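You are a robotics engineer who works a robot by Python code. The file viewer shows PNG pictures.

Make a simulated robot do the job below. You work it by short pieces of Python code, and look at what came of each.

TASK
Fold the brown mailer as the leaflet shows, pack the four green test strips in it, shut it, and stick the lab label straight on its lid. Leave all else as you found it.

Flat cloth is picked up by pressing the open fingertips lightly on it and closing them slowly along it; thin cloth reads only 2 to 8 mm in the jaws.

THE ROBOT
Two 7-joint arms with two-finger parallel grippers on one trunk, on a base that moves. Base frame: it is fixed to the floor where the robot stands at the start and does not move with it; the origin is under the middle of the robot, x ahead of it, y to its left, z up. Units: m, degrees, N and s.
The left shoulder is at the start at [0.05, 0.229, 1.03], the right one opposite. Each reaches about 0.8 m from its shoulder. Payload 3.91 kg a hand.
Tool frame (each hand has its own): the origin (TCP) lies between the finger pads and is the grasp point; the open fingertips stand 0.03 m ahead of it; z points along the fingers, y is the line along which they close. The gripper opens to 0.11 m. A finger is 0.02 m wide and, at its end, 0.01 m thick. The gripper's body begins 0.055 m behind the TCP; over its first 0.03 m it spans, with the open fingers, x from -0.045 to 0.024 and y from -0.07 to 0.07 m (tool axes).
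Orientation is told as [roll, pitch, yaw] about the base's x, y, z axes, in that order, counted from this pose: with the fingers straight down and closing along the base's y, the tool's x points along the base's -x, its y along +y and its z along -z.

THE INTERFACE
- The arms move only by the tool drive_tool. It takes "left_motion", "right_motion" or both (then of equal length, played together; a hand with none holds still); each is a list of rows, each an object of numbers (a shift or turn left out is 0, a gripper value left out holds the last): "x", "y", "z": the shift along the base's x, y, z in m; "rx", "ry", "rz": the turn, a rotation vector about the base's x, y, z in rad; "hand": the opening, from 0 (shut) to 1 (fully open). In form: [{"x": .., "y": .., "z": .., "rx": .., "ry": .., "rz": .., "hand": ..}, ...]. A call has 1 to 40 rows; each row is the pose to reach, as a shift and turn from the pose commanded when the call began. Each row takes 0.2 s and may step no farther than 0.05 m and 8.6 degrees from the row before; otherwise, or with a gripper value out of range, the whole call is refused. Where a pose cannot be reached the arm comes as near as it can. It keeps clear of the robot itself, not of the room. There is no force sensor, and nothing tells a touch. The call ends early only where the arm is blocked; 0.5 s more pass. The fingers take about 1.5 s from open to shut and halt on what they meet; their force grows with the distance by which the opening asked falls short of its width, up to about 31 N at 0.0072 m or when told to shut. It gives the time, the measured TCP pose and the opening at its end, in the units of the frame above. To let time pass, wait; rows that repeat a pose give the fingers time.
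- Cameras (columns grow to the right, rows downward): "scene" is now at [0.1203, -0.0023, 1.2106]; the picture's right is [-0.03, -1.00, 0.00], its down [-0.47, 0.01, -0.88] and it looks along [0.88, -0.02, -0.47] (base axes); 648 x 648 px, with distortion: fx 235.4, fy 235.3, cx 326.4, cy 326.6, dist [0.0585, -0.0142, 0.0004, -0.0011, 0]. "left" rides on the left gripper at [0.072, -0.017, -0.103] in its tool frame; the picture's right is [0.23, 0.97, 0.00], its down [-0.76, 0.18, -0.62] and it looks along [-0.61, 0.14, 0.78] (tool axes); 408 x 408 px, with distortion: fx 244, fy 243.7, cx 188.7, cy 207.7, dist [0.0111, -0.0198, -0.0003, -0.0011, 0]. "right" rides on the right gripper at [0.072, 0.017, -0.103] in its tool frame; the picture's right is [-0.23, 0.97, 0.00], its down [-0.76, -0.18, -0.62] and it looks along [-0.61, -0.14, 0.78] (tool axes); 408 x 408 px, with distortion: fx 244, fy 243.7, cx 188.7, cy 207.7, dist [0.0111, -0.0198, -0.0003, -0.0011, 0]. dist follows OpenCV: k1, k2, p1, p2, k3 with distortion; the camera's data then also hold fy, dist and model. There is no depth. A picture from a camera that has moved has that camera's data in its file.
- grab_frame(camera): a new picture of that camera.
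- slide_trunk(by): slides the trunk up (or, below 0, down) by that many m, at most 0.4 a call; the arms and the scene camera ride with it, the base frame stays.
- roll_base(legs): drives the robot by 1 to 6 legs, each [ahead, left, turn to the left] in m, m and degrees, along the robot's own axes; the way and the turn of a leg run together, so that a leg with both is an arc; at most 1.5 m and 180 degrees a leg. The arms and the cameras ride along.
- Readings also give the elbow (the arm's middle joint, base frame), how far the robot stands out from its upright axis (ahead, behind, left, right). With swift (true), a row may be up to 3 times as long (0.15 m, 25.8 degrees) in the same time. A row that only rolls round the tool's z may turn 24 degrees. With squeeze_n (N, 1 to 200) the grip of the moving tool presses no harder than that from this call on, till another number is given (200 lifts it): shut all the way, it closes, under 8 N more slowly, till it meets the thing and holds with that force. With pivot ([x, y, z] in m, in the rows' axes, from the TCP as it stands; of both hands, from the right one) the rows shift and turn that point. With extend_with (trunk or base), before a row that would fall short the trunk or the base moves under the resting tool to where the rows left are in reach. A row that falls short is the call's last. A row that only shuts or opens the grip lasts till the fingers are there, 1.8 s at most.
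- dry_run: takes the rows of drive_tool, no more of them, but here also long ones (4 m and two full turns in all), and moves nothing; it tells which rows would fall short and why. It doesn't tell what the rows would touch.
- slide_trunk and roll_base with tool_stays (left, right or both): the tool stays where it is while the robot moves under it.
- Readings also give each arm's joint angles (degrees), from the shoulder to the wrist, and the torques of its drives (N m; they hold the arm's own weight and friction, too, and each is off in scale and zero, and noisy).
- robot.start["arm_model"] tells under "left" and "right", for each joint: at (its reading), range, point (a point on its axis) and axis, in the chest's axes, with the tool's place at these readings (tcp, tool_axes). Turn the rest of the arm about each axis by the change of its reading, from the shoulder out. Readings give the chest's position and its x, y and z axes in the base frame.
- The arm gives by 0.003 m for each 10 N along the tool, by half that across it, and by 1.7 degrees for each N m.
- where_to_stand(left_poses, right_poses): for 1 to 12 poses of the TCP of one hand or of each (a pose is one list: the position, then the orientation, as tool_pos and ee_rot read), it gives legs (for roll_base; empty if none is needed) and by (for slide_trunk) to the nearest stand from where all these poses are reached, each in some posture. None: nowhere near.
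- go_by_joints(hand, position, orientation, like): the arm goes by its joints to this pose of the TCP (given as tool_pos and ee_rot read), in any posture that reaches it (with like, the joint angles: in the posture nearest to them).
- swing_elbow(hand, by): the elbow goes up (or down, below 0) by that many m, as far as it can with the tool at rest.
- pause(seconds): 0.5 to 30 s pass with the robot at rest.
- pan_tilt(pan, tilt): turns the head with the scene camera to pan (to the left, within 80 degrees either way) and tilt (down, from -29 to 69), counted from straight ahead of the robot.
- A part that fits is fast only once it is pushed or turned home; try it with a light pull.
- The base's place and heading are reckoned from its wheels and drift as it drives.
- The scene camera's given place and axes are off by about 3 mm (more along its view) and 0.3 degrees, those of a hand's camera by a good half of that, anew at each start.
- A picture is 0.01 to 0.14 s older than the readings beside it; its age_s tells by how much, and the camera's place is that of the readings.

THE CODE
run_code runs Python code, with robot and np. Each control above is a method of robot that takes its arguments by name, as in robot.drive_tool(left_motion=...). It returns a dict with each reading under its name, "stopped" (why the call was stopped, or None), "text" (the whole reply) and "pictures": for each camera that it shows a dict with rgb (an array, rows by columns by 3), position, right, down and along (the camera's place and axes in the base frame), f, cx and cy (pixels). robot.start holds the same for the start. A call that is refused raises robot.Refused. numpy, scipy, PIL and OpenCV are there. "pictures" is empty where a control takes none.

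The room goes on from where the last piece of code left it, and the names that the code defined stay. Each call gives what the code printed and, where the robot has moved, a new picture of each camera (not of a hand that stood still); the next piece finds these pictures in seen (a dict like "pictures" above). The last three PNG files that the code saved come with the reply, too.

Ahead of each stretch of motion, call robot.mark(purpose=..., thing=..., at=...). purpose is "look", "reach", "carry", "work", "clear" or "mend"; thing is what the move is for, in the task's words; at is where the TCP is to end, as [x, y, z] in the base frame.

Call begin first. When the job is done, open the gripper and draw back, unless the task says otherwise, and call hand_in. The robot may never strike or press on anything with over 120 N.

Request:
begin()

```text
The code runs in /workdir/runs/start0.
time: 0.0
left_tool_pos: [0.4794, 0.2234, 0.9918]
left_ee_rot: [0.1, 0.0, 0.0]
left_opening: 0.1098
left_joint angles: [93.5, 41.3, -67.1, 90.7, 93.2, -115.2, 50.6]
left_joint torques: [13.58, 0.17, 5.21, -0.1, -0.08, 0.04, 0.04]
left_elbow: [0.2955, 0.4214, 1.0543]
right_tool_pos: [0.3714, -0.1878, 1.0541]
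right_ee_rot: [0.1, 0.0, -0.1]
right_opening: 0.11
right_joint angles: [108.2, 45.1, -70.7, 108.6, -65.5, 115.2, -108.7]
right_joint torques: [10.54, -1.51, 4.98, -1.63, 0.14, -0.28, -0.26]
right_elbow: [0.2687, -0.4357, 1.1105]
trunk travel left (down, up): [-0.25, 0.253]
robot x, y, heading: [0.0034, -0.0027, -0.2]
stands out: [0.529, 0.295, 0.492, 0.503]
chest position: [-0.0001, 0.0002, 1.0297]
chest axes: [[1.0, 0.0, 0.0], [0.0, 1.0, 0.0], [0.0, 0.0, 1.0]]
head pan, tilt: [-1.4, 28.3]
at 0 s; pictures: scene, right, left
```

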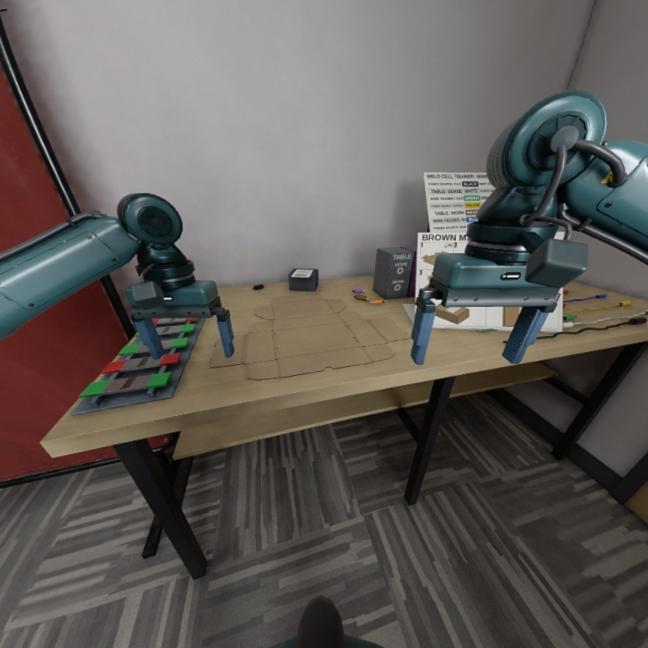

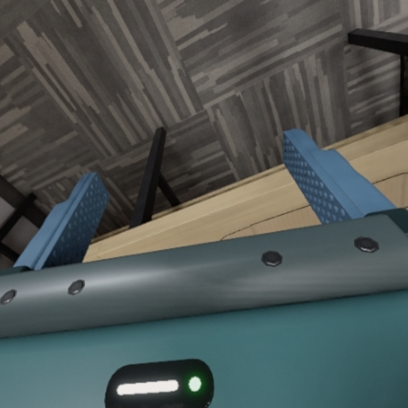

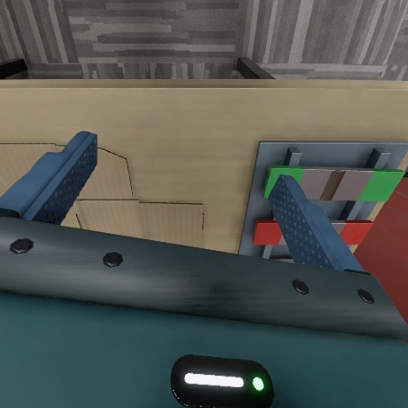

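```python
import cv2, json
from PIL import Image
print(robot.start.keys())
for k,v in robot.start['pictures'].items():
    print(k,{a:(b if a!='rgb' else b.shape) for a,b in v.items()})
print(robot.start['arm_model'])
def crop(p,x0,y0,x1,y1,s=4,name='c.png'):
    im=p['rgb'] if isinstance(p,dict) else p
    c=cv2.resize(np.ascontiguousarray(im[y0:y1,x0:x1]),None,fx=s,fy=s,interpolation=cv2.INTER_CUBIC)
    Image.fromarray(c).save(name)
S=robot.start['pictures']['scene']
crop(S,400,160,648,370,5,'a.png')
crop(S,40,250,440,440,3,'b.png')
```

```text
dict_keys(['stopped', 'text', 'time', 'left_tool_pos', 'left_ee_rot', 'left_opening', 'left_joint angles', 'left_joint torques', 'left_elbow', 'right_tool_pos', 'right_ee_rot', 'right_opening', 'right_joint angles', 'right_joint torques', 'right_elbow', 'trunk travel left (down, up)', 'robot x, y, heading', 'stands out', 'chest position', 'chest axes', 'head pan, tilt', 'pictures', 'arm_model'])
scene {'position': array([ 0.1203, -0.0023,  1.2106]), 'right': array([-0.0252, -0.9997,  0.    ]), 'down': array([-0.474 ,  0.012 , -0.8804]), 'along': array([ 0.8801, -0.0222, -0.4742]), 'f': 235.4, 'cx': 326.4, 'cy': 326.6, 'fy': 235.3, 'dist': array([ 0.0585, -0.0142,  0.0004, -0.0011,  0.    ]), 'model': 'radial', 'age_s': 0.089, 'rgb': (648, 648, 3)}
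right {'position': array([ 0.2983, -0.1703,  1.1552]), 'right': array([2.286e-01, 9.736e-01, 8.000e-04]), 'down': array([ 0.7618, -0.1794,  0.6224]), 'along': array([ 0.6061, -0.1416, -0.7827]), 'f': 244.0, 'cx': 188.7, 'cy': 207.7, 'fy': 243.7, 'dist': array([ 0.0111, -0.0198, -0.0003, -0.0011,  0.    ]), 'model': 'radial', 'age_s': 0.082, 'rgb': (408, 408, 3)}
left {'position': array([0.4088, 0.2061, 1.096 ]), 'right': array([-2.272e-01,  9.738e-01, -3.000e-04]), 'down': array([0.7625, 0.1781, 0.6219]), 'along': array([ 0.6057,  0.1411, -0.783 ]), 'f': 244.0, 'cx': 188.7, 'cy': 207.7, 'fy': 243.7, 'dist': array([ 0.0111, -0.0198, -0.0003, -0.0011,  0.    ]), 'model': 'radial', 'age_s': 0.093, 'rgb': (408, 408, 3)}
{'left': {'at': [93.49, 41.3, -67.07, 90.69, 93.22, -115.17, 50.65], 'range': [[-66.0, 170.0], [-23.0, 147.0], [-147.0, 147.0], [2.0, 144.0], [-164.0, 164.0], [-115.0, 115.0], [-172.0, 172.0]], 'point': [[0.05, 0.1646, 0.0], [0.05, 0.229, 0.0], [0.1197, 0.2904, 0.0042], [0.2941, 0.4198, 0.0227], [0.3644, 0.3656, 0.0645], [0.4815, 0.2228, 0.1513], [0.4815, 0.2228, 0.0963]], 'axis': [[0.0, -1.0, 0.0], [-0.0608, 0.0, 0.9982], [-0.7499, -0.66, -0.0457], [0.3126, -0.2927, -0.9037], [-0.574, 0.6998, -0.4252], [-0.7732, -0.6342, 0.0001], [0.0001, 0.0, 1.0]], 'slides': [False, False, False, False, False, False, False], 'tcp': [0.4814, 0.2228, -0.0387], 'tool_axes': [[-1.0, -0.0001, 0.0001], [-0.0001, 1.0, 0.0], [-0.0001, 0.0, -1.0]]}, 'right': {'at': [108.15, 45.13, -70.68, 108.63, -65.5, 115.16, -108.72], 'range': [[-66.0, 170.0], [-23.0, 147.0], [-147.0, 147.0], [2.0, 144.0], [-164.0, 164.0], [-115.0, 115.0], [-172.0, 172.0]], 'point': [[0.05, -0.1646, 0.0], [0.05, -0.229, 0.0], [0.1123, -0.2949, 0.0204], [0.2685, -0.4354, 0.0786], [0.3125, -0.3623, 0.1269], [0.3717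, -0.1874, 0.2136], [0.3717, -0.1874, 0.1586]], 'axis': [[0.0, -1.0, 0.0], [0.3115, 0.0, -0.9502], [0.6704, -0.7087, 0.2198], [-0.5168, -0.2334, 0.8237], [0.2904, 0.8573, 0.4251], [-0.9471, 0.3208, 0.0002], [-0.0002, 0.0, -1.0]], 'slides': [False, False, False, False, False, False, False], 'tcp': [0.3717, -0.1874, 0.0236], 'tool_axes': [[-1.0, -0.0001, 0.0002], [-0.0001, 1.0, 0.0], [-0.0002, 0.0, -1.0]]}}
at 0 s; pictures: a.png, b.png
```

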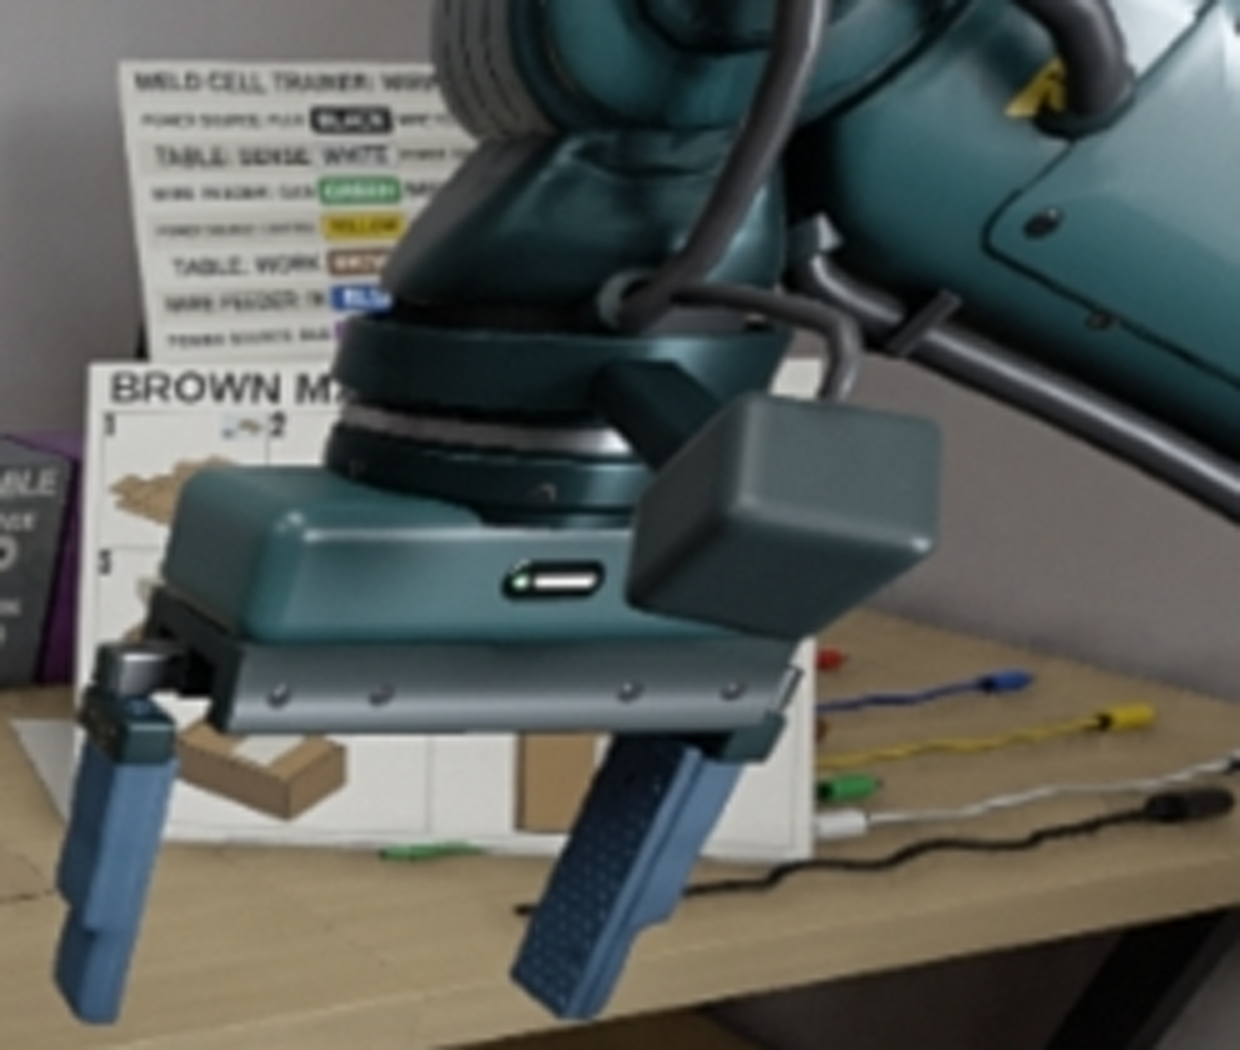

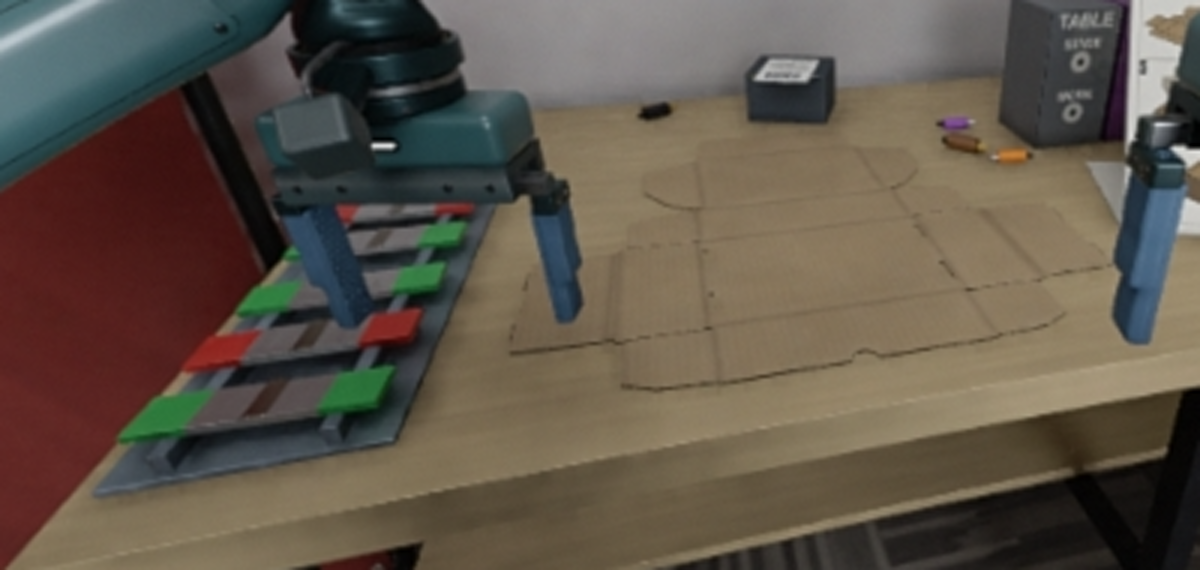

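```python
from scipy.spatial.transform import Rotation as Rot
np.set_printoptions(precision=4,suppress=True)
def K(p): return np.array([[p['f'],0,p['cx']],[0,p.get('fy',p['f']),p['cy']],[0,0,1.]])
def Rm(p):
    R=np.array([p['right'],p['down'],p['along']]).T
    u,_,v=np.linalg.svd(R); return u@v
def ray(p,u,v):
    q=cv2.undistortPointsIter(np.array([[[u,v]]],float),K(p),np.array(p['dist'],float),None,None,(3,50,1e-9))[0,0]
    d=Rm(p)@np.array([q[0],q[1],1]); return np.array(p['position'],float),d/np.linalg.norm(d)
def onz(p,u,v,z):
    o,d=ray(p,u,v); return o+d*(z-o[2])/d[2]
def proj(p,X):
    X=np.atleast_2d(np.array(X,float)); Y=(X-p['position'])@Rm(p)
    return cv2.projectPoints(Y,np.zeros(3),np.zeros(3),K(p),np.array(p['dist'],float))[0][:,0]
def tri(*obs):
    A=np.zeros((3,3));b=np.zeros(3);rs=[]
    for p,u,v in obs:
        o,d=ray(p,u,v);M=np.eye(3)-np.outer(d,d);A+=M;b+=M@o;rs.append((o,M))
    X=np.linalg.solve(A,b); return X,[round(float(np.linalg.norm(M@(X-o))),4) for o,M in rs]
L=robot.start['pictures']['left'];R0=robot.start['pictures']['right']
print(tri((S,40+95/3,250+494/3),(L,407,143)))
print(tri((S,40+396/3,250+441/3),(L,260,142)))
print(tri((S,40+511/3,250+353/3),(L,203,204)))
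print(tri((S,40+621/3,250+385/3),(L,127,159)))
crop(L,0,60,408,300,3,'a.png')
```

```text
(array([0.4602, 0.4619, 0.8475]), [0.0009, 0.0009])
(array([0.4956, 0.3042, 0.8491]), [0.0, 0.0])
(array([0.5906, 0.2673, 0.8479]), [0.0, 0.0])
(array([0.5476, 0.1682, 0.8488]), [0.0005, 0.0005])
at 0 s; pictures: a.png
```

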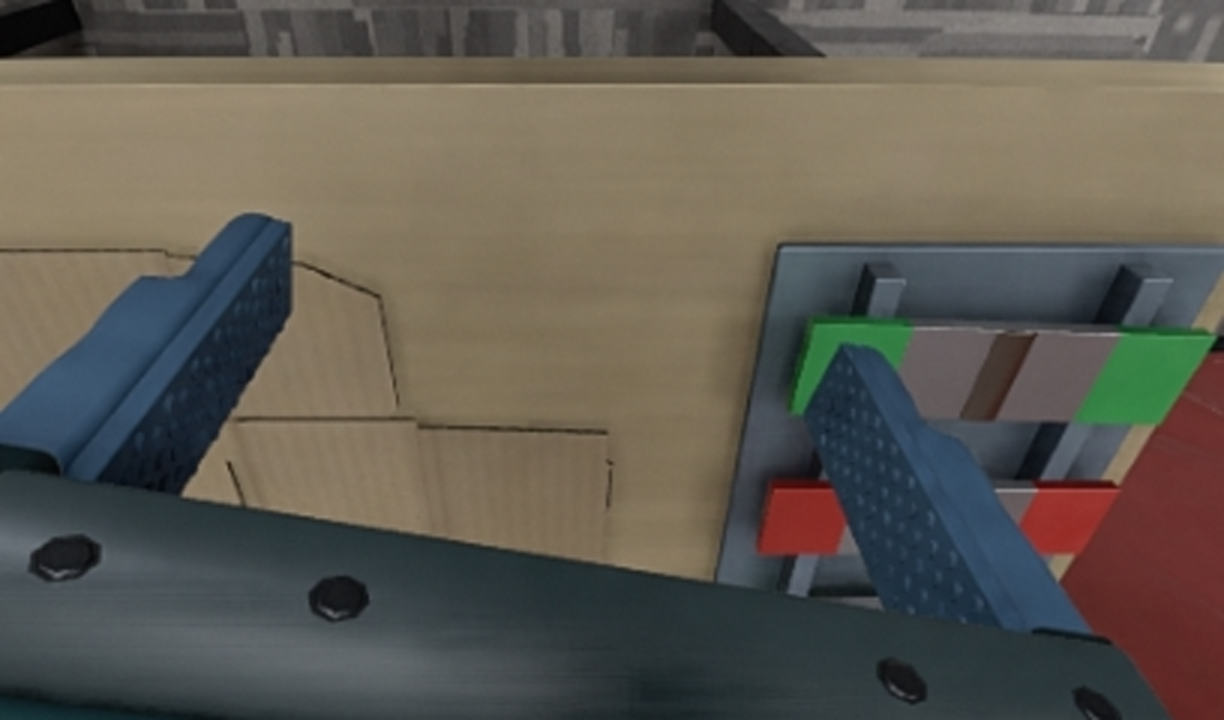

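```python
def ortho(p,z,x0,x1,y0,y1,res=0.001,ang=0,org=(0,0),grid=0.05,name=None):
    # picture: up = +x', left = +y'
    xs=np.arange(x1,x0,-res);ys=np.arange(y1,y0,-res)
    X,Y=np.meshgrid(xs,ys,indexing='ij')
    c,s=np.cos(np.radians(ang)),np.sin(np.radians(ang))
    P=np.stack([org[0]+c*X-s*Y,org[1]+s*X+c*Y,np.full_like(X,z)],-1).reshape(-1,3)
    C=(P-p['position'])@Rm(p)
    x=C[:,0]/C[:,2];y=C[:,1]/C[:,2];r2=x*x+y*y
    k1,k2,p1,p2,k3=p['dist'];f=1+k1*r2+k2*r2*r2
    u=(x*f+2*p1*x*y+p2*(r2+2*x*x))*p['f']+p['cx'];v=(y*f+p1*(r2+2*y*y)+2*p2*x*y)*p['fy']+p['cy']
    bad=(C[:,2]<0.02)|(r2>3.2);u[bad]=-9;v[bad]=-9
    im=cv2.remap(np.ascontiguousarray(p['rgb']),u.reshape(X.shape).astype('f4'),v.reshape(X.shape).astype('f4'),cv2.INTER_CUBIC)
    if grid:
        for g in np.arange(np.ceil(x0/grid)*grid,x1,grid):
            r=int(round((x1-g)/res));cv2.line(im,(0,r),(12,r),(255,255,0),1);cv2.putText(im,'%.2f'%g,(14,r+4),0,0.4,(255,255,0),1)
            for h in np.arange(np.ceil(y0/grid)*grid,y1,grid):
                cv2.circle(im,(int(round((y1-h)/res)),r),1,(0,255,255),-1)
        for g in np.arange(np.ceil(y0/grid)*grid,y1,grid):
            r=int(round((y1-g)/res));cv2.line(im,(r,0),(r,12),(255,255,0),1);cv2.putText(im,'%.2f'%g,(r-14,25),0,0.4,(255,255,0),1)
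    if name: Image.fromarray(im).save(name)
    return im
ortho(S,0.847,0.35,1.25,-0.7,0.55,0.001,name='a.png')
a=onz(L,0,88.5,0.846);b=onz(L,400,88,0.846);print(a,b,np.degrees(np.arctan2(*(b-a)[:2])))
for uv in [(40,443),(644,331),(300,395),(420,234),(565,331),(304,274)]: print(uv,onz(S,*uv,0.846))
```

```text
[0.5026 0.0451 0.846 ] [0.4153 0.4136 0.846 ] -13.329256682743845
(40, 443) [0.4038 0.4633 0.846 ]
(644, 331) [ 0.7461 -0.9727  0.846 ]
(300, 395) [0.4936 0.044  0.846 ]
(420, 234) [ 3.0134 -1.1515  0.846 ]
(565, 331) [ 0.7511 -0.7443  0.846 ]
(304, 274) [1.4161 0.0893 0.846 ]
at 0 s; pictures: a.png
```

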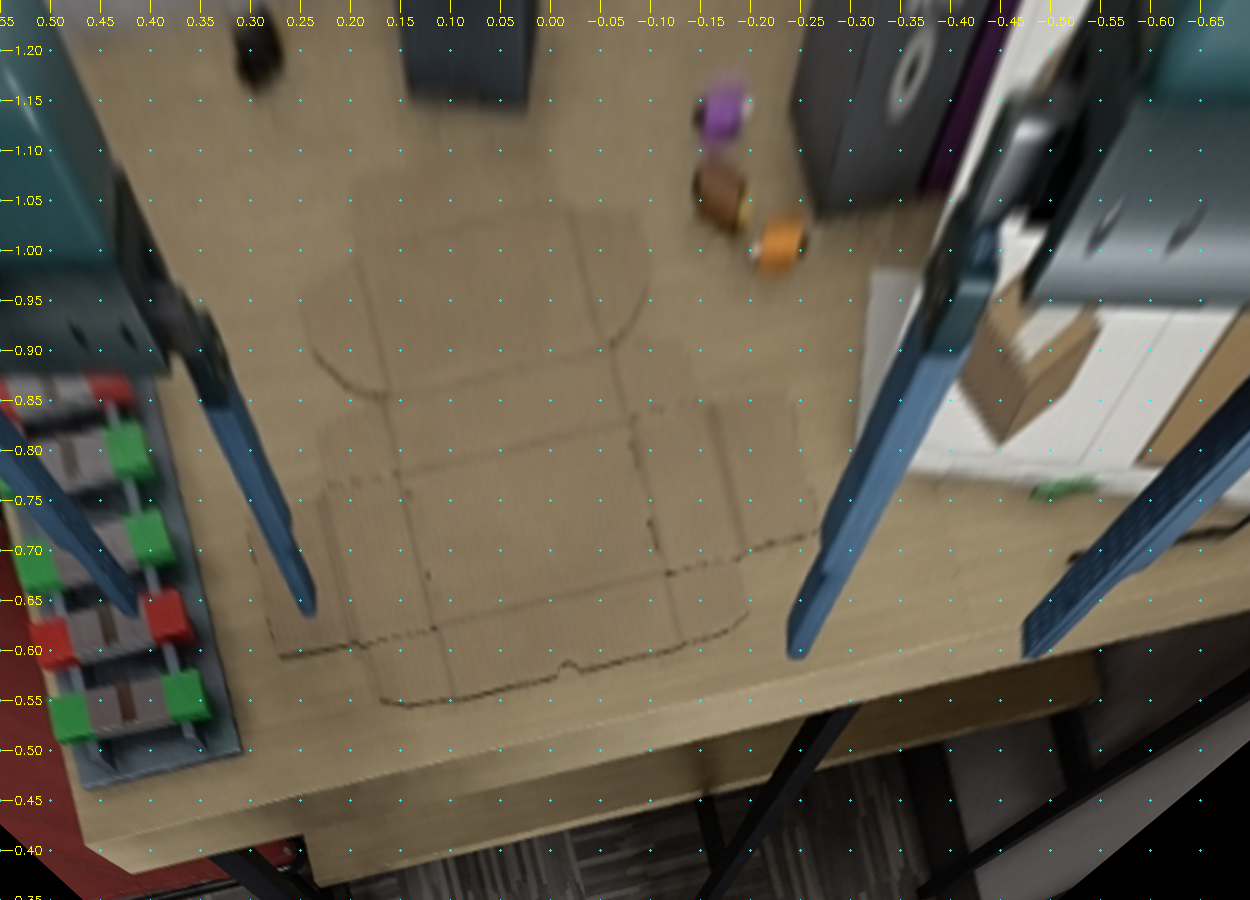

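```python
A=onz(S,414,328,0.846);B=onz(S,562,332,0.846);print(A,B,np.linalg.norm(A-B))
def onplane(p,u,v,P0,n):
    o,d=ray(p,u,v);return o+d*((np.array(P0)-o)@n)/(d@n)
t=(B-A)/np.linalg.norm(B-A);n=np.cross(t,[0,0,1.]);print(n)
print(onplane(S,417.5,233,A,n),onplane(S,563,232,A,n))
for uv in [(198,577),(412,504),(150,558),(556,458)]: print(uv,onz(S,*uv,0))
RD=np.array([[-1,0,0],[0,1,0],[0,0,-1.]])
def Rtool(rpy): return Rot.from_euler('xyz',rpy,degrees=True).as_matrix()@RD
def rpy_of(R): return Rot.from_matrix(R@RD.T).as_euler('xyz',degrees=True)
CAM={}
for h,p in (('left',L),('right',R0)):
    R=Rtool(robot.start[h+'_ee_rot']);P=np.array(robot.start[h+'_tool_pos'])
    CAM[h]=(R.T@(p['position']-P),R.T@Rm(p));print(CAM[h])
def campose(h,P,R):
    p=dict(L);p['position']=np.array(P)+R@CAM[h][0];M=R@CAM[h][1];p['right'],p['down'],p['along']=M.T;return p
C4=[A,B,B+[0.03,0,0.27],A+[0.03,0,0.27]]
for P,rpy in [((0.53,-0.49,1.04),(0,-60,-5)),((0.55,-0.5,1.04),(10,-60,-10)),((0.55,-0.49,1.04),(0,-60,0))]:
    R=Rtool(rpy);c=campose('right',P,R);print(R[:,2],c['position'],proj(c,C4).round())
```

```text
[ 0.7805 -0.3003  0.846 ] [ 0.7452 -0.7303  0.846 ] 0.43146805974562424
[-0.9966  0.0819  0.    ]
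[ 0.7839 -0.2588  1.1295] [ 0.7553 -0.6078  1.1282]
(198, 577) [0.4886 0.4472 0.    ]
(412, 504) [ 0.6894 -0.3993  0.    ]
(150, 558) [0.5476 0.6499 0.    ]
(556, 458) [ 0.8953 -1.2192  0.    ]
(array([ 0.0706, -0.0171, -0.1042]), array([[ 0.2272, -0.7625, -0.6057],
       [ 0.9738,  0.1792,  0.1397],
       [ 0.002 , -0.6216,  0.7833]]))
(array([ 0.0731,  0.0175, -0.1011]), array([[-0.2269, -0.7622, -0.6063],
       [ 0.9739, -0.177 , -0.1419],
       [ 0.0009, -0.6227,  0.7824]]))
[ 0.8627 -0.0755 -0.5   ] [ 0.4079 -0.4617  1.0272] [[344.  -6.]
 [ 36.  79.]
 [ 93. 246.]
 [358. 201.]]
[ 0.8701  0.0229 -0.4924] [ 0.4265 -0.4785  1.028 ] [[325. -22.]
 [  7.  88.]
 [ 85. 263.]
 [358. 189.]]
[ 0.866  0.    -0.5  ] [ 0.4259 -0.4725  1.0272] [[327.  -4.]
 [  2.  73.]
 [ 67. 256.]
 [342. 204.]]
at 0 s; pictures: none, as the robot has not moved
```

```python
C4=np.array([A,B,[0.90,-0.75,1.11],[0.94,-0.32,1.11]])
def lookpose(h,cpos,target,uv):
    cpos=np.array(cpos,float);d=np.array(target)-cpos;d/=np.linalg.norm(d)
    r=np.cross([0,0,1.],d);r/=np.linalg.norm(r)   # picture upside down
    dn=np.cross(d,r);M=np.array([r,dn,d]).T
    ax=np.arctan((uv[1]-207.7)/244);ay=np.arctan((uv[0]-188.7)/244)
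    M=M@Rot.from_euler('xy',[ax,-ay]).as_matrix()
    R=M@CAM[h][1].T;return cpos-R@CAM[h][0],R
P,R=lookpose('right',(0.50,-0.49,1.14),C4.mean(0),(200,110))
print(P,rpy_of(R),R[:,2],proj(campose('right',P,R),C4).round())
cur={h:[np.array(robot.start[h+'_tool_pos']),Rtool(robot.start[h+'_ee_rot'])] for h in('left','right')}
from scipy.spatial.transform import Slerp
def rows_to(h,wps,step=0.04,astep=7.5,start=None):
    # wps: list of (P,R,hand or None[,n])
    P0,Rr0=start if start is not None else cur[h];Pa,Ra=P0,Rr0;rows=[]
    for w in wps:
        Pb,Rb,g=w[:3];Pb=Pa if Pb is None else np.array(Pb,float);Rb=Ra if Rb is None else Rb
        rv=Rot.from_matrix(Rb@Ra.T).as_rotvec()
        n=max(1,int(np.ceil(max(np.linalg.norm(Pb-Pa)/step,np.degrees(np.linalg.norm(rv))/astep))))
        if len(w)>3:n=max(n,w[3])
        for i in range(1,n+1):
            Pi=Pa+(Pb-Pa)*i/n;Ri=Rot.from_rotvec(rv*i/n).as_matrix()@Ra
            r=Rot.from_matrix(Ri@Rr0.T).as_rotvec();d=Pi-P0
            row=dict(x=float(d[0]),y=float(d[1]),z=float(d[2]),rx=float(r[0]),ry=float(r[1]),rz=float(r[2]))
            if g is not None:row['hand']=float(g)
            rows.append(row)
        Pa,Ra=Pb,Rb
    return rows,[Pa,Ra]
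rows,e=rows_to('right',[(P,R,None)])
print(len(rows));print(robot.dry_run(right_motion=rows)['text'])
```

```text
[ 0.624  -0.5087  1.1284] [-15.6665 -46.0546  12.0598] [ 0.7344 -0.1192 -0.6682] [[392. -31.]
 [ 29. -20.]
 [ 77. 203.]
 [326. 207.]]
11
right hand would fall short: row 10, 11 (row 10: joint 7 at its end (1 is at the shoulder); short by 0.024 m and 3.0 degrees; another posture of the arm reaches the last pose; with extend_with the robot looks for a place from which the rows are in reach)
at 0 s; pictures: scene
```

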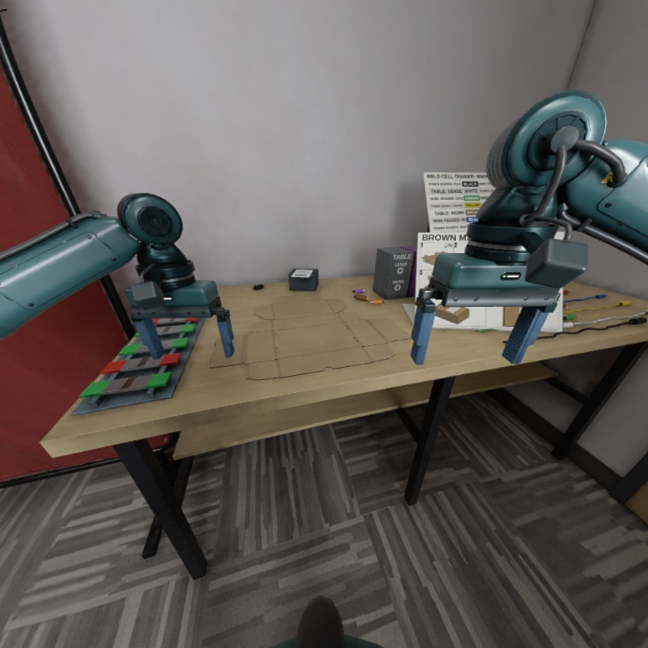

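```python
AM=robot.start['arm_model']
from scipy.optimize import least_squares
def rod(ax,a):
    x,y,z=ax;Kx=np.array([[0,-z,y],[z,0,-x],[-y,x,0]]);return np.eye(3)+np.sin(a)*Kx+(1-np.cos(a))*Kx@Kx
AMn={h:dict(at=np.array(m['at']),pt=np.array(m['point']),ax=np.array(m['axis'])/np.linalg.norm(m['axis'],axis=1)[:,None],tcp=np.array(m['tcp']),R=np.array(m['tool_axes']).T,rng=np.array(m['range'])) for h,m in AM.items()}
def fk(h,q,full=False):
    m=AMn[h];R=np.eye(3);t=np.zeros(3);pts=[];axs=[]
    for i in range(7):
        pts.append(R@m['pt'][i]+t);axs.append(R@m['ax'][i])
        Ri=rod(m['ax'][i],np.radians(q[i]-m['at'][i]));ti=m['pt'][i]-Ri@m['pt'][i]
        t=R@ti+t;R=R@Ri
    if full:return R@m['tcp']+t,R@m['R'],np.array(pts),np.array(axs)
    return R@m['tcp']+t,R@m['R']
for P,rpy in [((0.56,-0.49,1.13),(-8,-52,3)),((0.56,-0.48,1.12),(0,-52,-4)),((0.55,-0.47,1.13),(-5,-50,0))]:
    R=Rtool(rpy);print(proj(campose('right',P,R),C4).round().tolist())
    rows,e=rows_to('right',[(P,R,None)]);print(robot.dry_run(right_motion=rows)['text'])
```

```text
[[347.0, -37.0], [33.0, 21.0], [98.0, 202.0], [314.0, 181.0]]
every row is in reach
[[321.0, -37.0], [19.0, 49.0], [98.0, 218.0], [310.0, 179.0]]
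every row is in reach
[[321.0, -19.0], [31.0, 45.0], [96.0, 213.0], [304.0, 187.0]]
every row is in reach
at 0 s; pictures: scene
```

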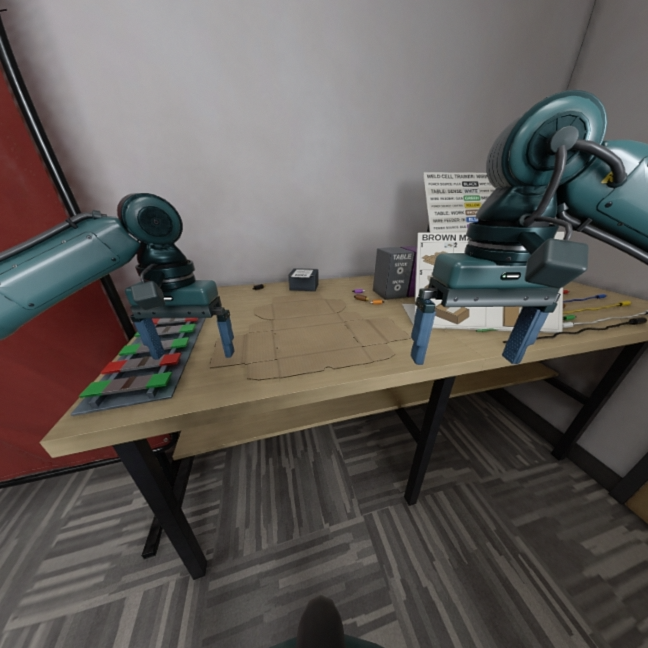

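```python
last=robot.start
def show(r):
    print('t',r['time'],'stopped',r['stopped'])
    for h in('left','right'):
        print(h,r[h+'_tool_pos'],r[h+'_ee_rot'],r[h+'_opening'],'q',r[h+'_joint angles'])
def drive(left=None,right=None,step=0.04,astep=7.5,quiet=False,**kw):
    global last
    a={};e={}
    for h,w in(('left',left),('right',right)):
        if w: a[h],e[h]=rows_to(h,w,step,astep)
    n=max(len(v) for v in a.values())
    for h in a: a[h]+= [dict(a[h][-1]) for _ in range(n-len(a[h]))]
    r=robot.drive_tool(**{h+'_motion':v for h,v in a.items()},**kw);last=r
    for h in a: cur[h]=e[h]
    if r['stopped']: print(r['text'])
    elif not quiet: show(r)
    return r
robot.mark(purpose='look',thing='leaflet',at=[0.55,-0.47,1.13])
r=drive(right=[((0.55,-0.47,1.13),Rtool((-5,-47,0)),None)])
print(r['text'])
LF=r['pictures']['right']
Image.fromarray(cv2.resize(np.ascontiguousarray(LF['rgb'][:250][::-1,::-1]),None,fx=4,fy=4,interpolation=cv2.INTER_CUBIC)).save('a.png')
```

```text
t 2.5 stopped None
left [0.4794, 0.2235, 0.9918] [0.1, 0.0, 0.0] 0.1098 q [93.5, 41.3, -67.1, 90.7, 93.2, -115.2, 50.6]
right [0.5511, -0.4675, 1.1285] [-5.7, -46.9, 0.5] 0.11 q [118.1, 68.0, -84.4, 83.2, -100.7, 78.8, -163.8]
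time: 2.5
left_tool_pos: [0.4794, 0.2235, 0.9918]
left_ee_rot: [0.1, 0.0, 0.0]
left_opening: 0.1098
left_joint angles: [93.5, 41.3, -67.1, 90.7, 93.2, -115.2, 50.6]
left_joint torques: [13.48, -0.12, 5.24, -0.13, -0.07, 0.04, 0.03]
left_elbow: [0.2955, 0.4214, 1.0543]
right_tool_pos: [0.5511, -0.4675, 1.1285]
right_ee_rot: [-5.7, -46.9, 0.5]
right_opening: 0.11
right_joint angles: [118.1, 68.0, -84.4, 83.2, -100.7, 78.8, -163.8]
right_joint torques: [9.92, -4.7, 5.55, 0.27, -0.21, -0.88, -0.19]
right_elbow: [0.1691, -0.5092, 1.0926]
right joints allow a turn about the tool's z of: [330.0, 0.0]
trunk travel left (down, up): [-0.25, 0.253]
robot x, y, heading: [0.0034, -0.0027, -0.2]
stands out: [0.584, 0.295, 0.492, 0.566]
chest position: [-0.0001, 0.0003, 1.0297]
chest axes: [[1.0, 0.0, 0.0], [0.0, 1.0, -0.0001], [0.0, 0.0001, 1.0]]
head pan, tilt: [-1.4, 28.3]
Traceback (most recent call last):
  File "code7", line 22, in <module>
    LF=r['pictures']['right']
       ~~~~~~~~~~~~~^^^^^^^^^
KeyError: 'right'
at 2 s; pictures: scene, right
```

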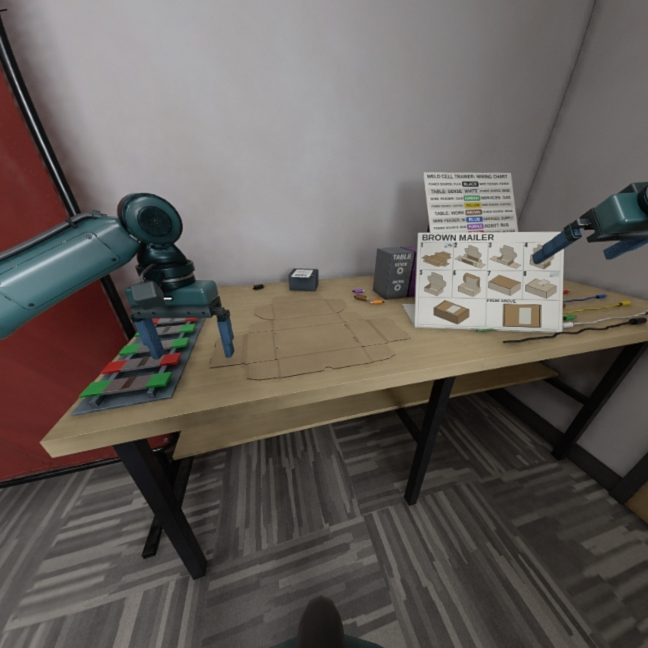

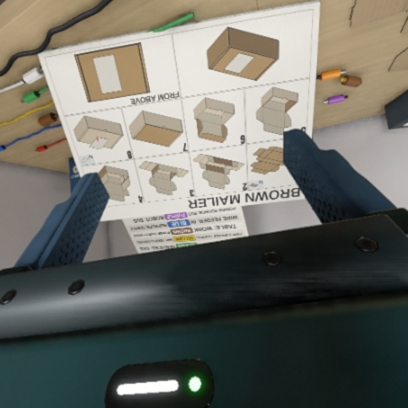

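```python
def grab(c,n=1):
    ps=[robot.grab_frame(camera=c)['pictures'][c] for i in range(n)]
    p=dict(ps[-1]);p['rgb']=np.mean([q['rgb'] for q in ps],0).round().astype('u1');return p
LF=grab('right',4);S2=grab('scene',4)
cs=[tri((S2,414.5,327.5),(LF,320,2)),tri((S2,562,332),(LF,39,54))]
print(cs)
# rectification
Hs=cv2.getPerspectiveTransform(np.float32([[0,0],[1600,0],[1600,1130],[0,1130]]),np.float32([[417.5,233],[563.5,232],[562,332],[414.5,327.5]]))
a=cv2.warpPerspective(S2['rgb'],Hs,(1600,1130),flags=cv2.INTER_CUBIC|cv2.WARP_INVERSE_MAP);Image.fromarray(a).save('a.png')
Hl=cv2.getPerspectiveTransform(np.float32([[0,0],[1600,0],[1600,1130],[0,1130]]),np.float32([[308,199],[93,222],[39,54],[320,2]]))
a=cv2.warpPerspective(LF['rgb'],Hl,(1600,1130),flags=cv2.INTER_LANCZOS4|cv2.WARP_INVERSE_MAP);Image.fromarray(a).save('b.png')
```

```text
[(array([ 0.7791, -0.3005,  0.8494]), [0.0008, 0.0008]), (array([ 0.7363, -0.7205,  0.8509]), [0.0005, 0.0005])]
at 2 s; pictures: a.png, b.png
```

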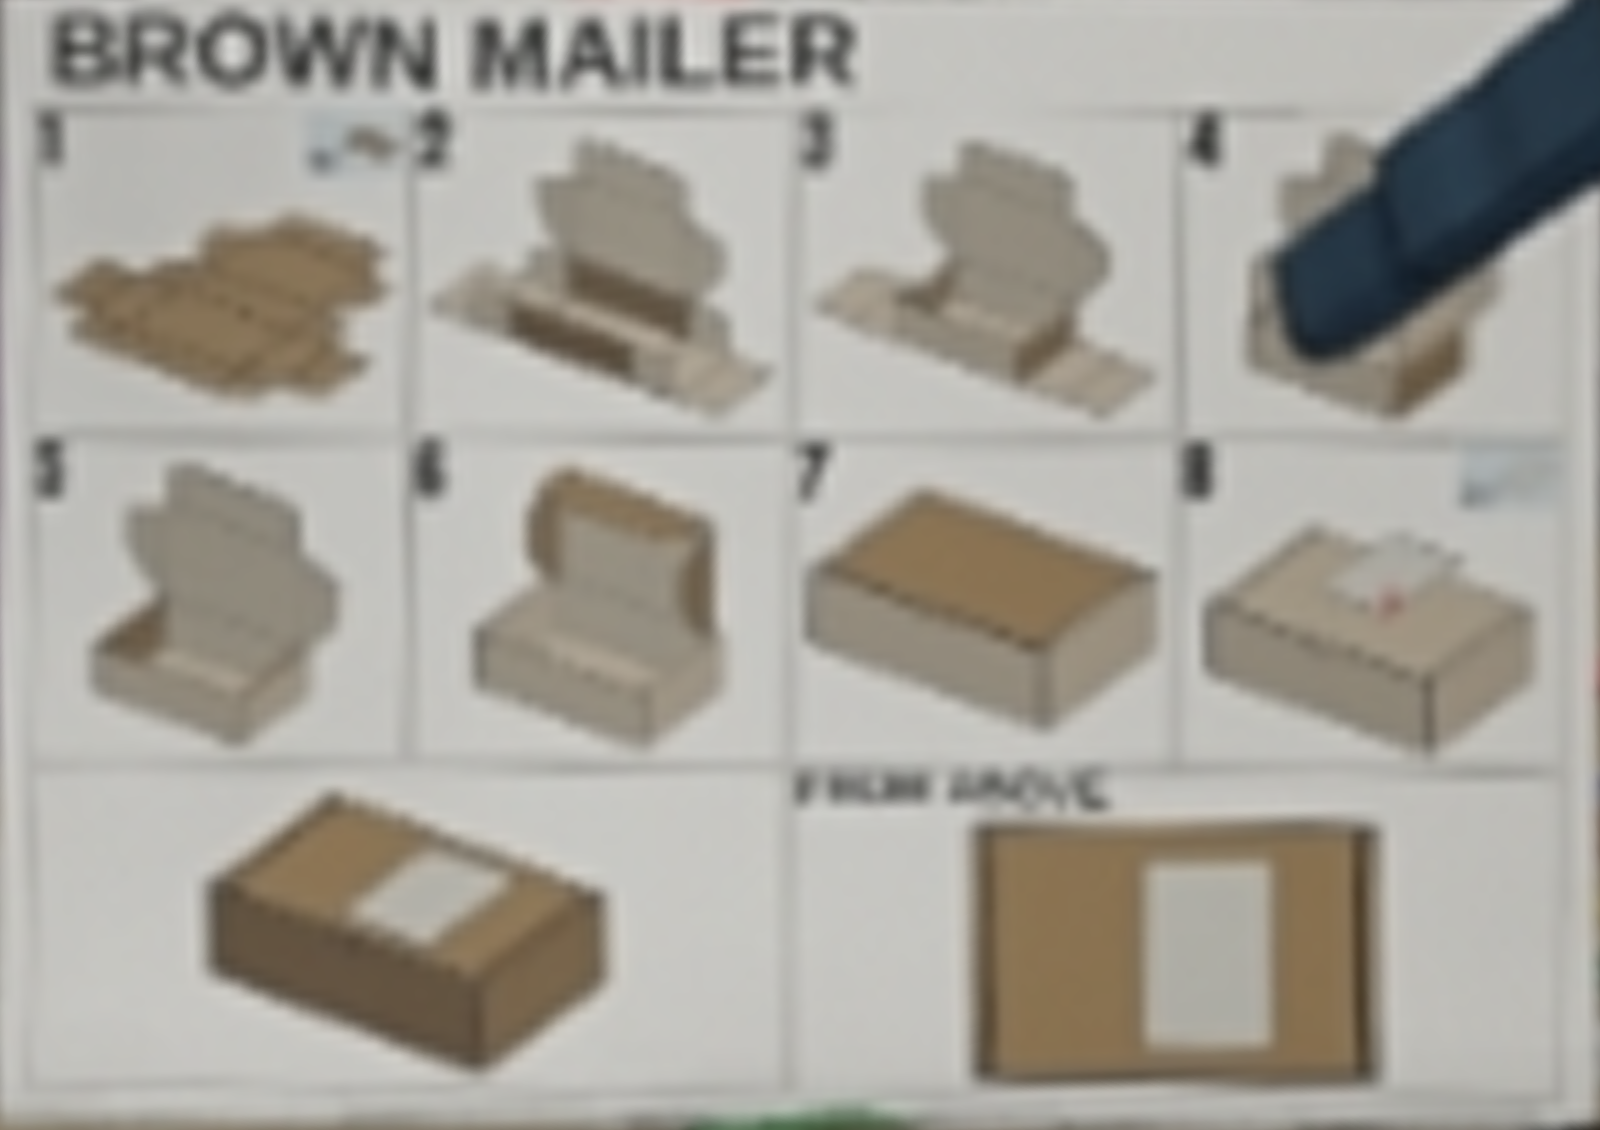

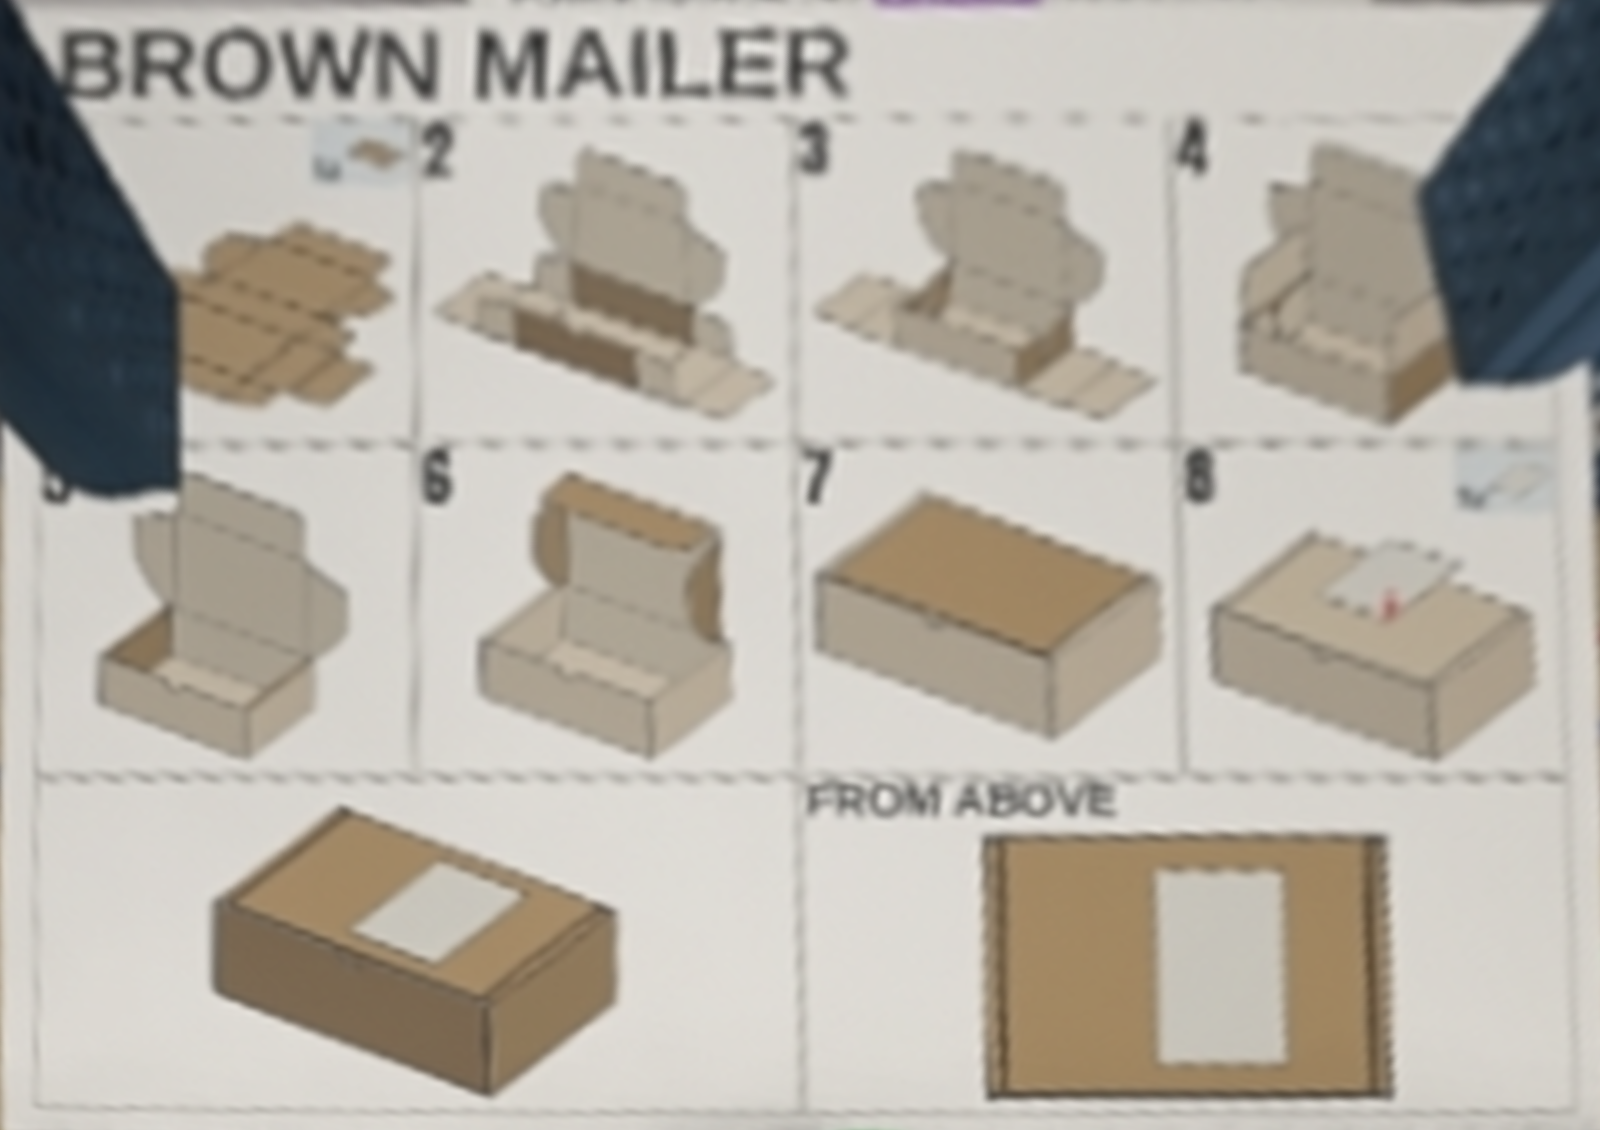

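```python
def sync(r):
    global last
    last=r
    for h in cur: cur[h]=[np.array(r[h+'_tool_pos']),Rtool(r[h+'_ee_rot'])]
robot.mark(purpose='reach',thing='brown mailer',at=[0.57,0.21,1.16])
r=robot.slide_trunk(by=0.17);show(r)
r=robot.roll_base(legs=[[0.134,-0.131,13.5]]);show(r)
r=robot.pan_tilt(pan=0,tilt=50);sync(r);print(r['text'])
```

```text
t 5.1 stopped None
left [0.4819, 0.2221, 1.1601] [0.1, 0.0, 0.0] 0.1098 q [93.1, 41.4, -66.9, 90.8, 93.0, -115.1, 50.6]
right [0.5504, -0.4672, 1.2976] [-5.6, -46.8, 0.4] 0.11 q [118.2, 68.4, -84.9, 83.7, -100.7, 78.5, -163.6]
t 7.0 stopped None
left [0.5695, 0.2071, 1.1607] [-0.1, 0.1, 12.8] 0.1098 q [93.1, 41.3, -66.9, 90.8, 93.0, -115.1, 50.6]
right [0.7909, -0.4506, 1.299] [-5.5, -46.9, 13.4] 0.11 q [118.3, 68.3, -84.9, 83.6, -100.6, 78.6, -163.7]
time: 8.2
left_tool_pos: [0.5715, 0.2074, 1.1614]
left_ee_rot: [-0.1, 0.1, 12.8]
left_opening: 0.1098
left_joint angles: [93.2, 41.3, -66.9, 90.8, 93.0, -115.1, 50.6]
left_joint torques: [13.66, 0.13, 5.4, -0.13, -0.09, 0.04, 0.04]
left_elbow: [0.3457, 0.3582, 1.2226]
right_tool_pos: [0.7916, -0.4507, 1.2998]
right_ee_rot: [-5.5, -46.9, 13.4]
right_opening: 0.11
right_joint angles: [118.3, 68.3, -84.9, 83.6, -100.6, 78.6, -163.7]
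right_joint torques: [9.86, -5.43, 5.65, 0.0, -0.12, -0.86, -0.25]
right_elbow: [0.4275, -0.5768, 1.2657]
trunk travel left (down, up): [-0.421, 0.082]
robot x, y, heading: [0.1477, -0.1149, 12.6]
stands out: [0.583, 0.295, 0.492, 0.567]
chest position: [0.1499, -0.1179, 1.2012]
chest axes: [[0.975, 0.2222, 0.0], [-0.2222, 0.975, 0.0], [0.0, 0.0, 1.0]]
head pan, tilt: [-0.1, 49.9]
at 8 s; pictures: scene, right, left
```

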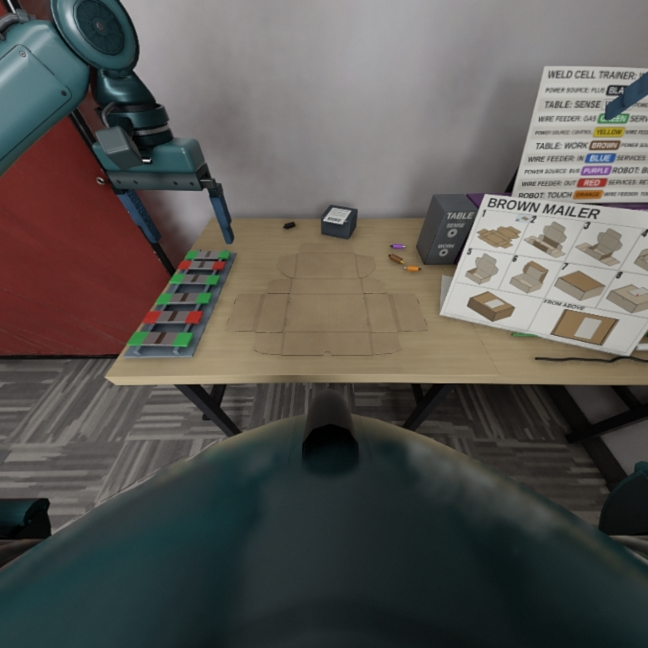

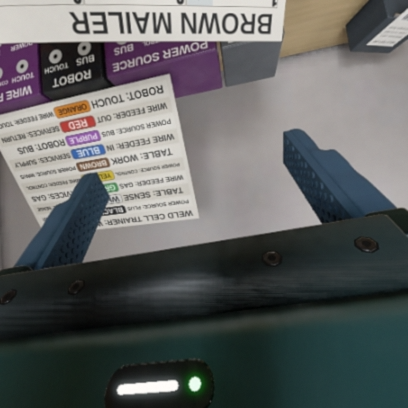

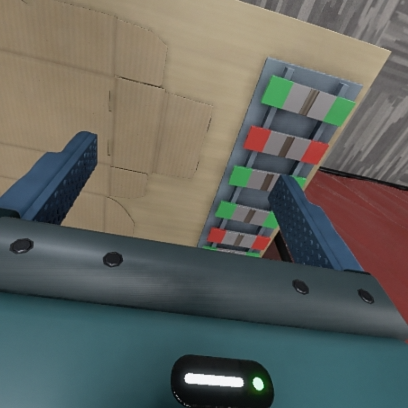

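```python
S3=grab('scene',6);L3=grab('left',6)
TA=13.0
RT=Rot.from_euler('z',TA,degrees=True).as_matrix()
def W(p): return RT@np.array(p,float)      # table frame -> base
def T(p): return np.array(p,float)@RT      # base -> table frame
def enh(im,lo=2,hi=98):
    g=im.astype('f4');a,b=np.percentile(g,[lo,hi]);return np.clip((g-a)/(b-a)*255,0,255).astype('u1')
ortho(S3,0.847,0.42,1.3,-0.55,0.42,0.0007,ang=TA,name='a.png')
ortho(L3,0.847,0.42,1.05,-0.3,0.42,0.0005,ang=TA,name='b.png')
crop(S3,200,190,450,390,6,'c.png')
```

```text
at 8 s; pictures: a.png, b.png, c.png
```

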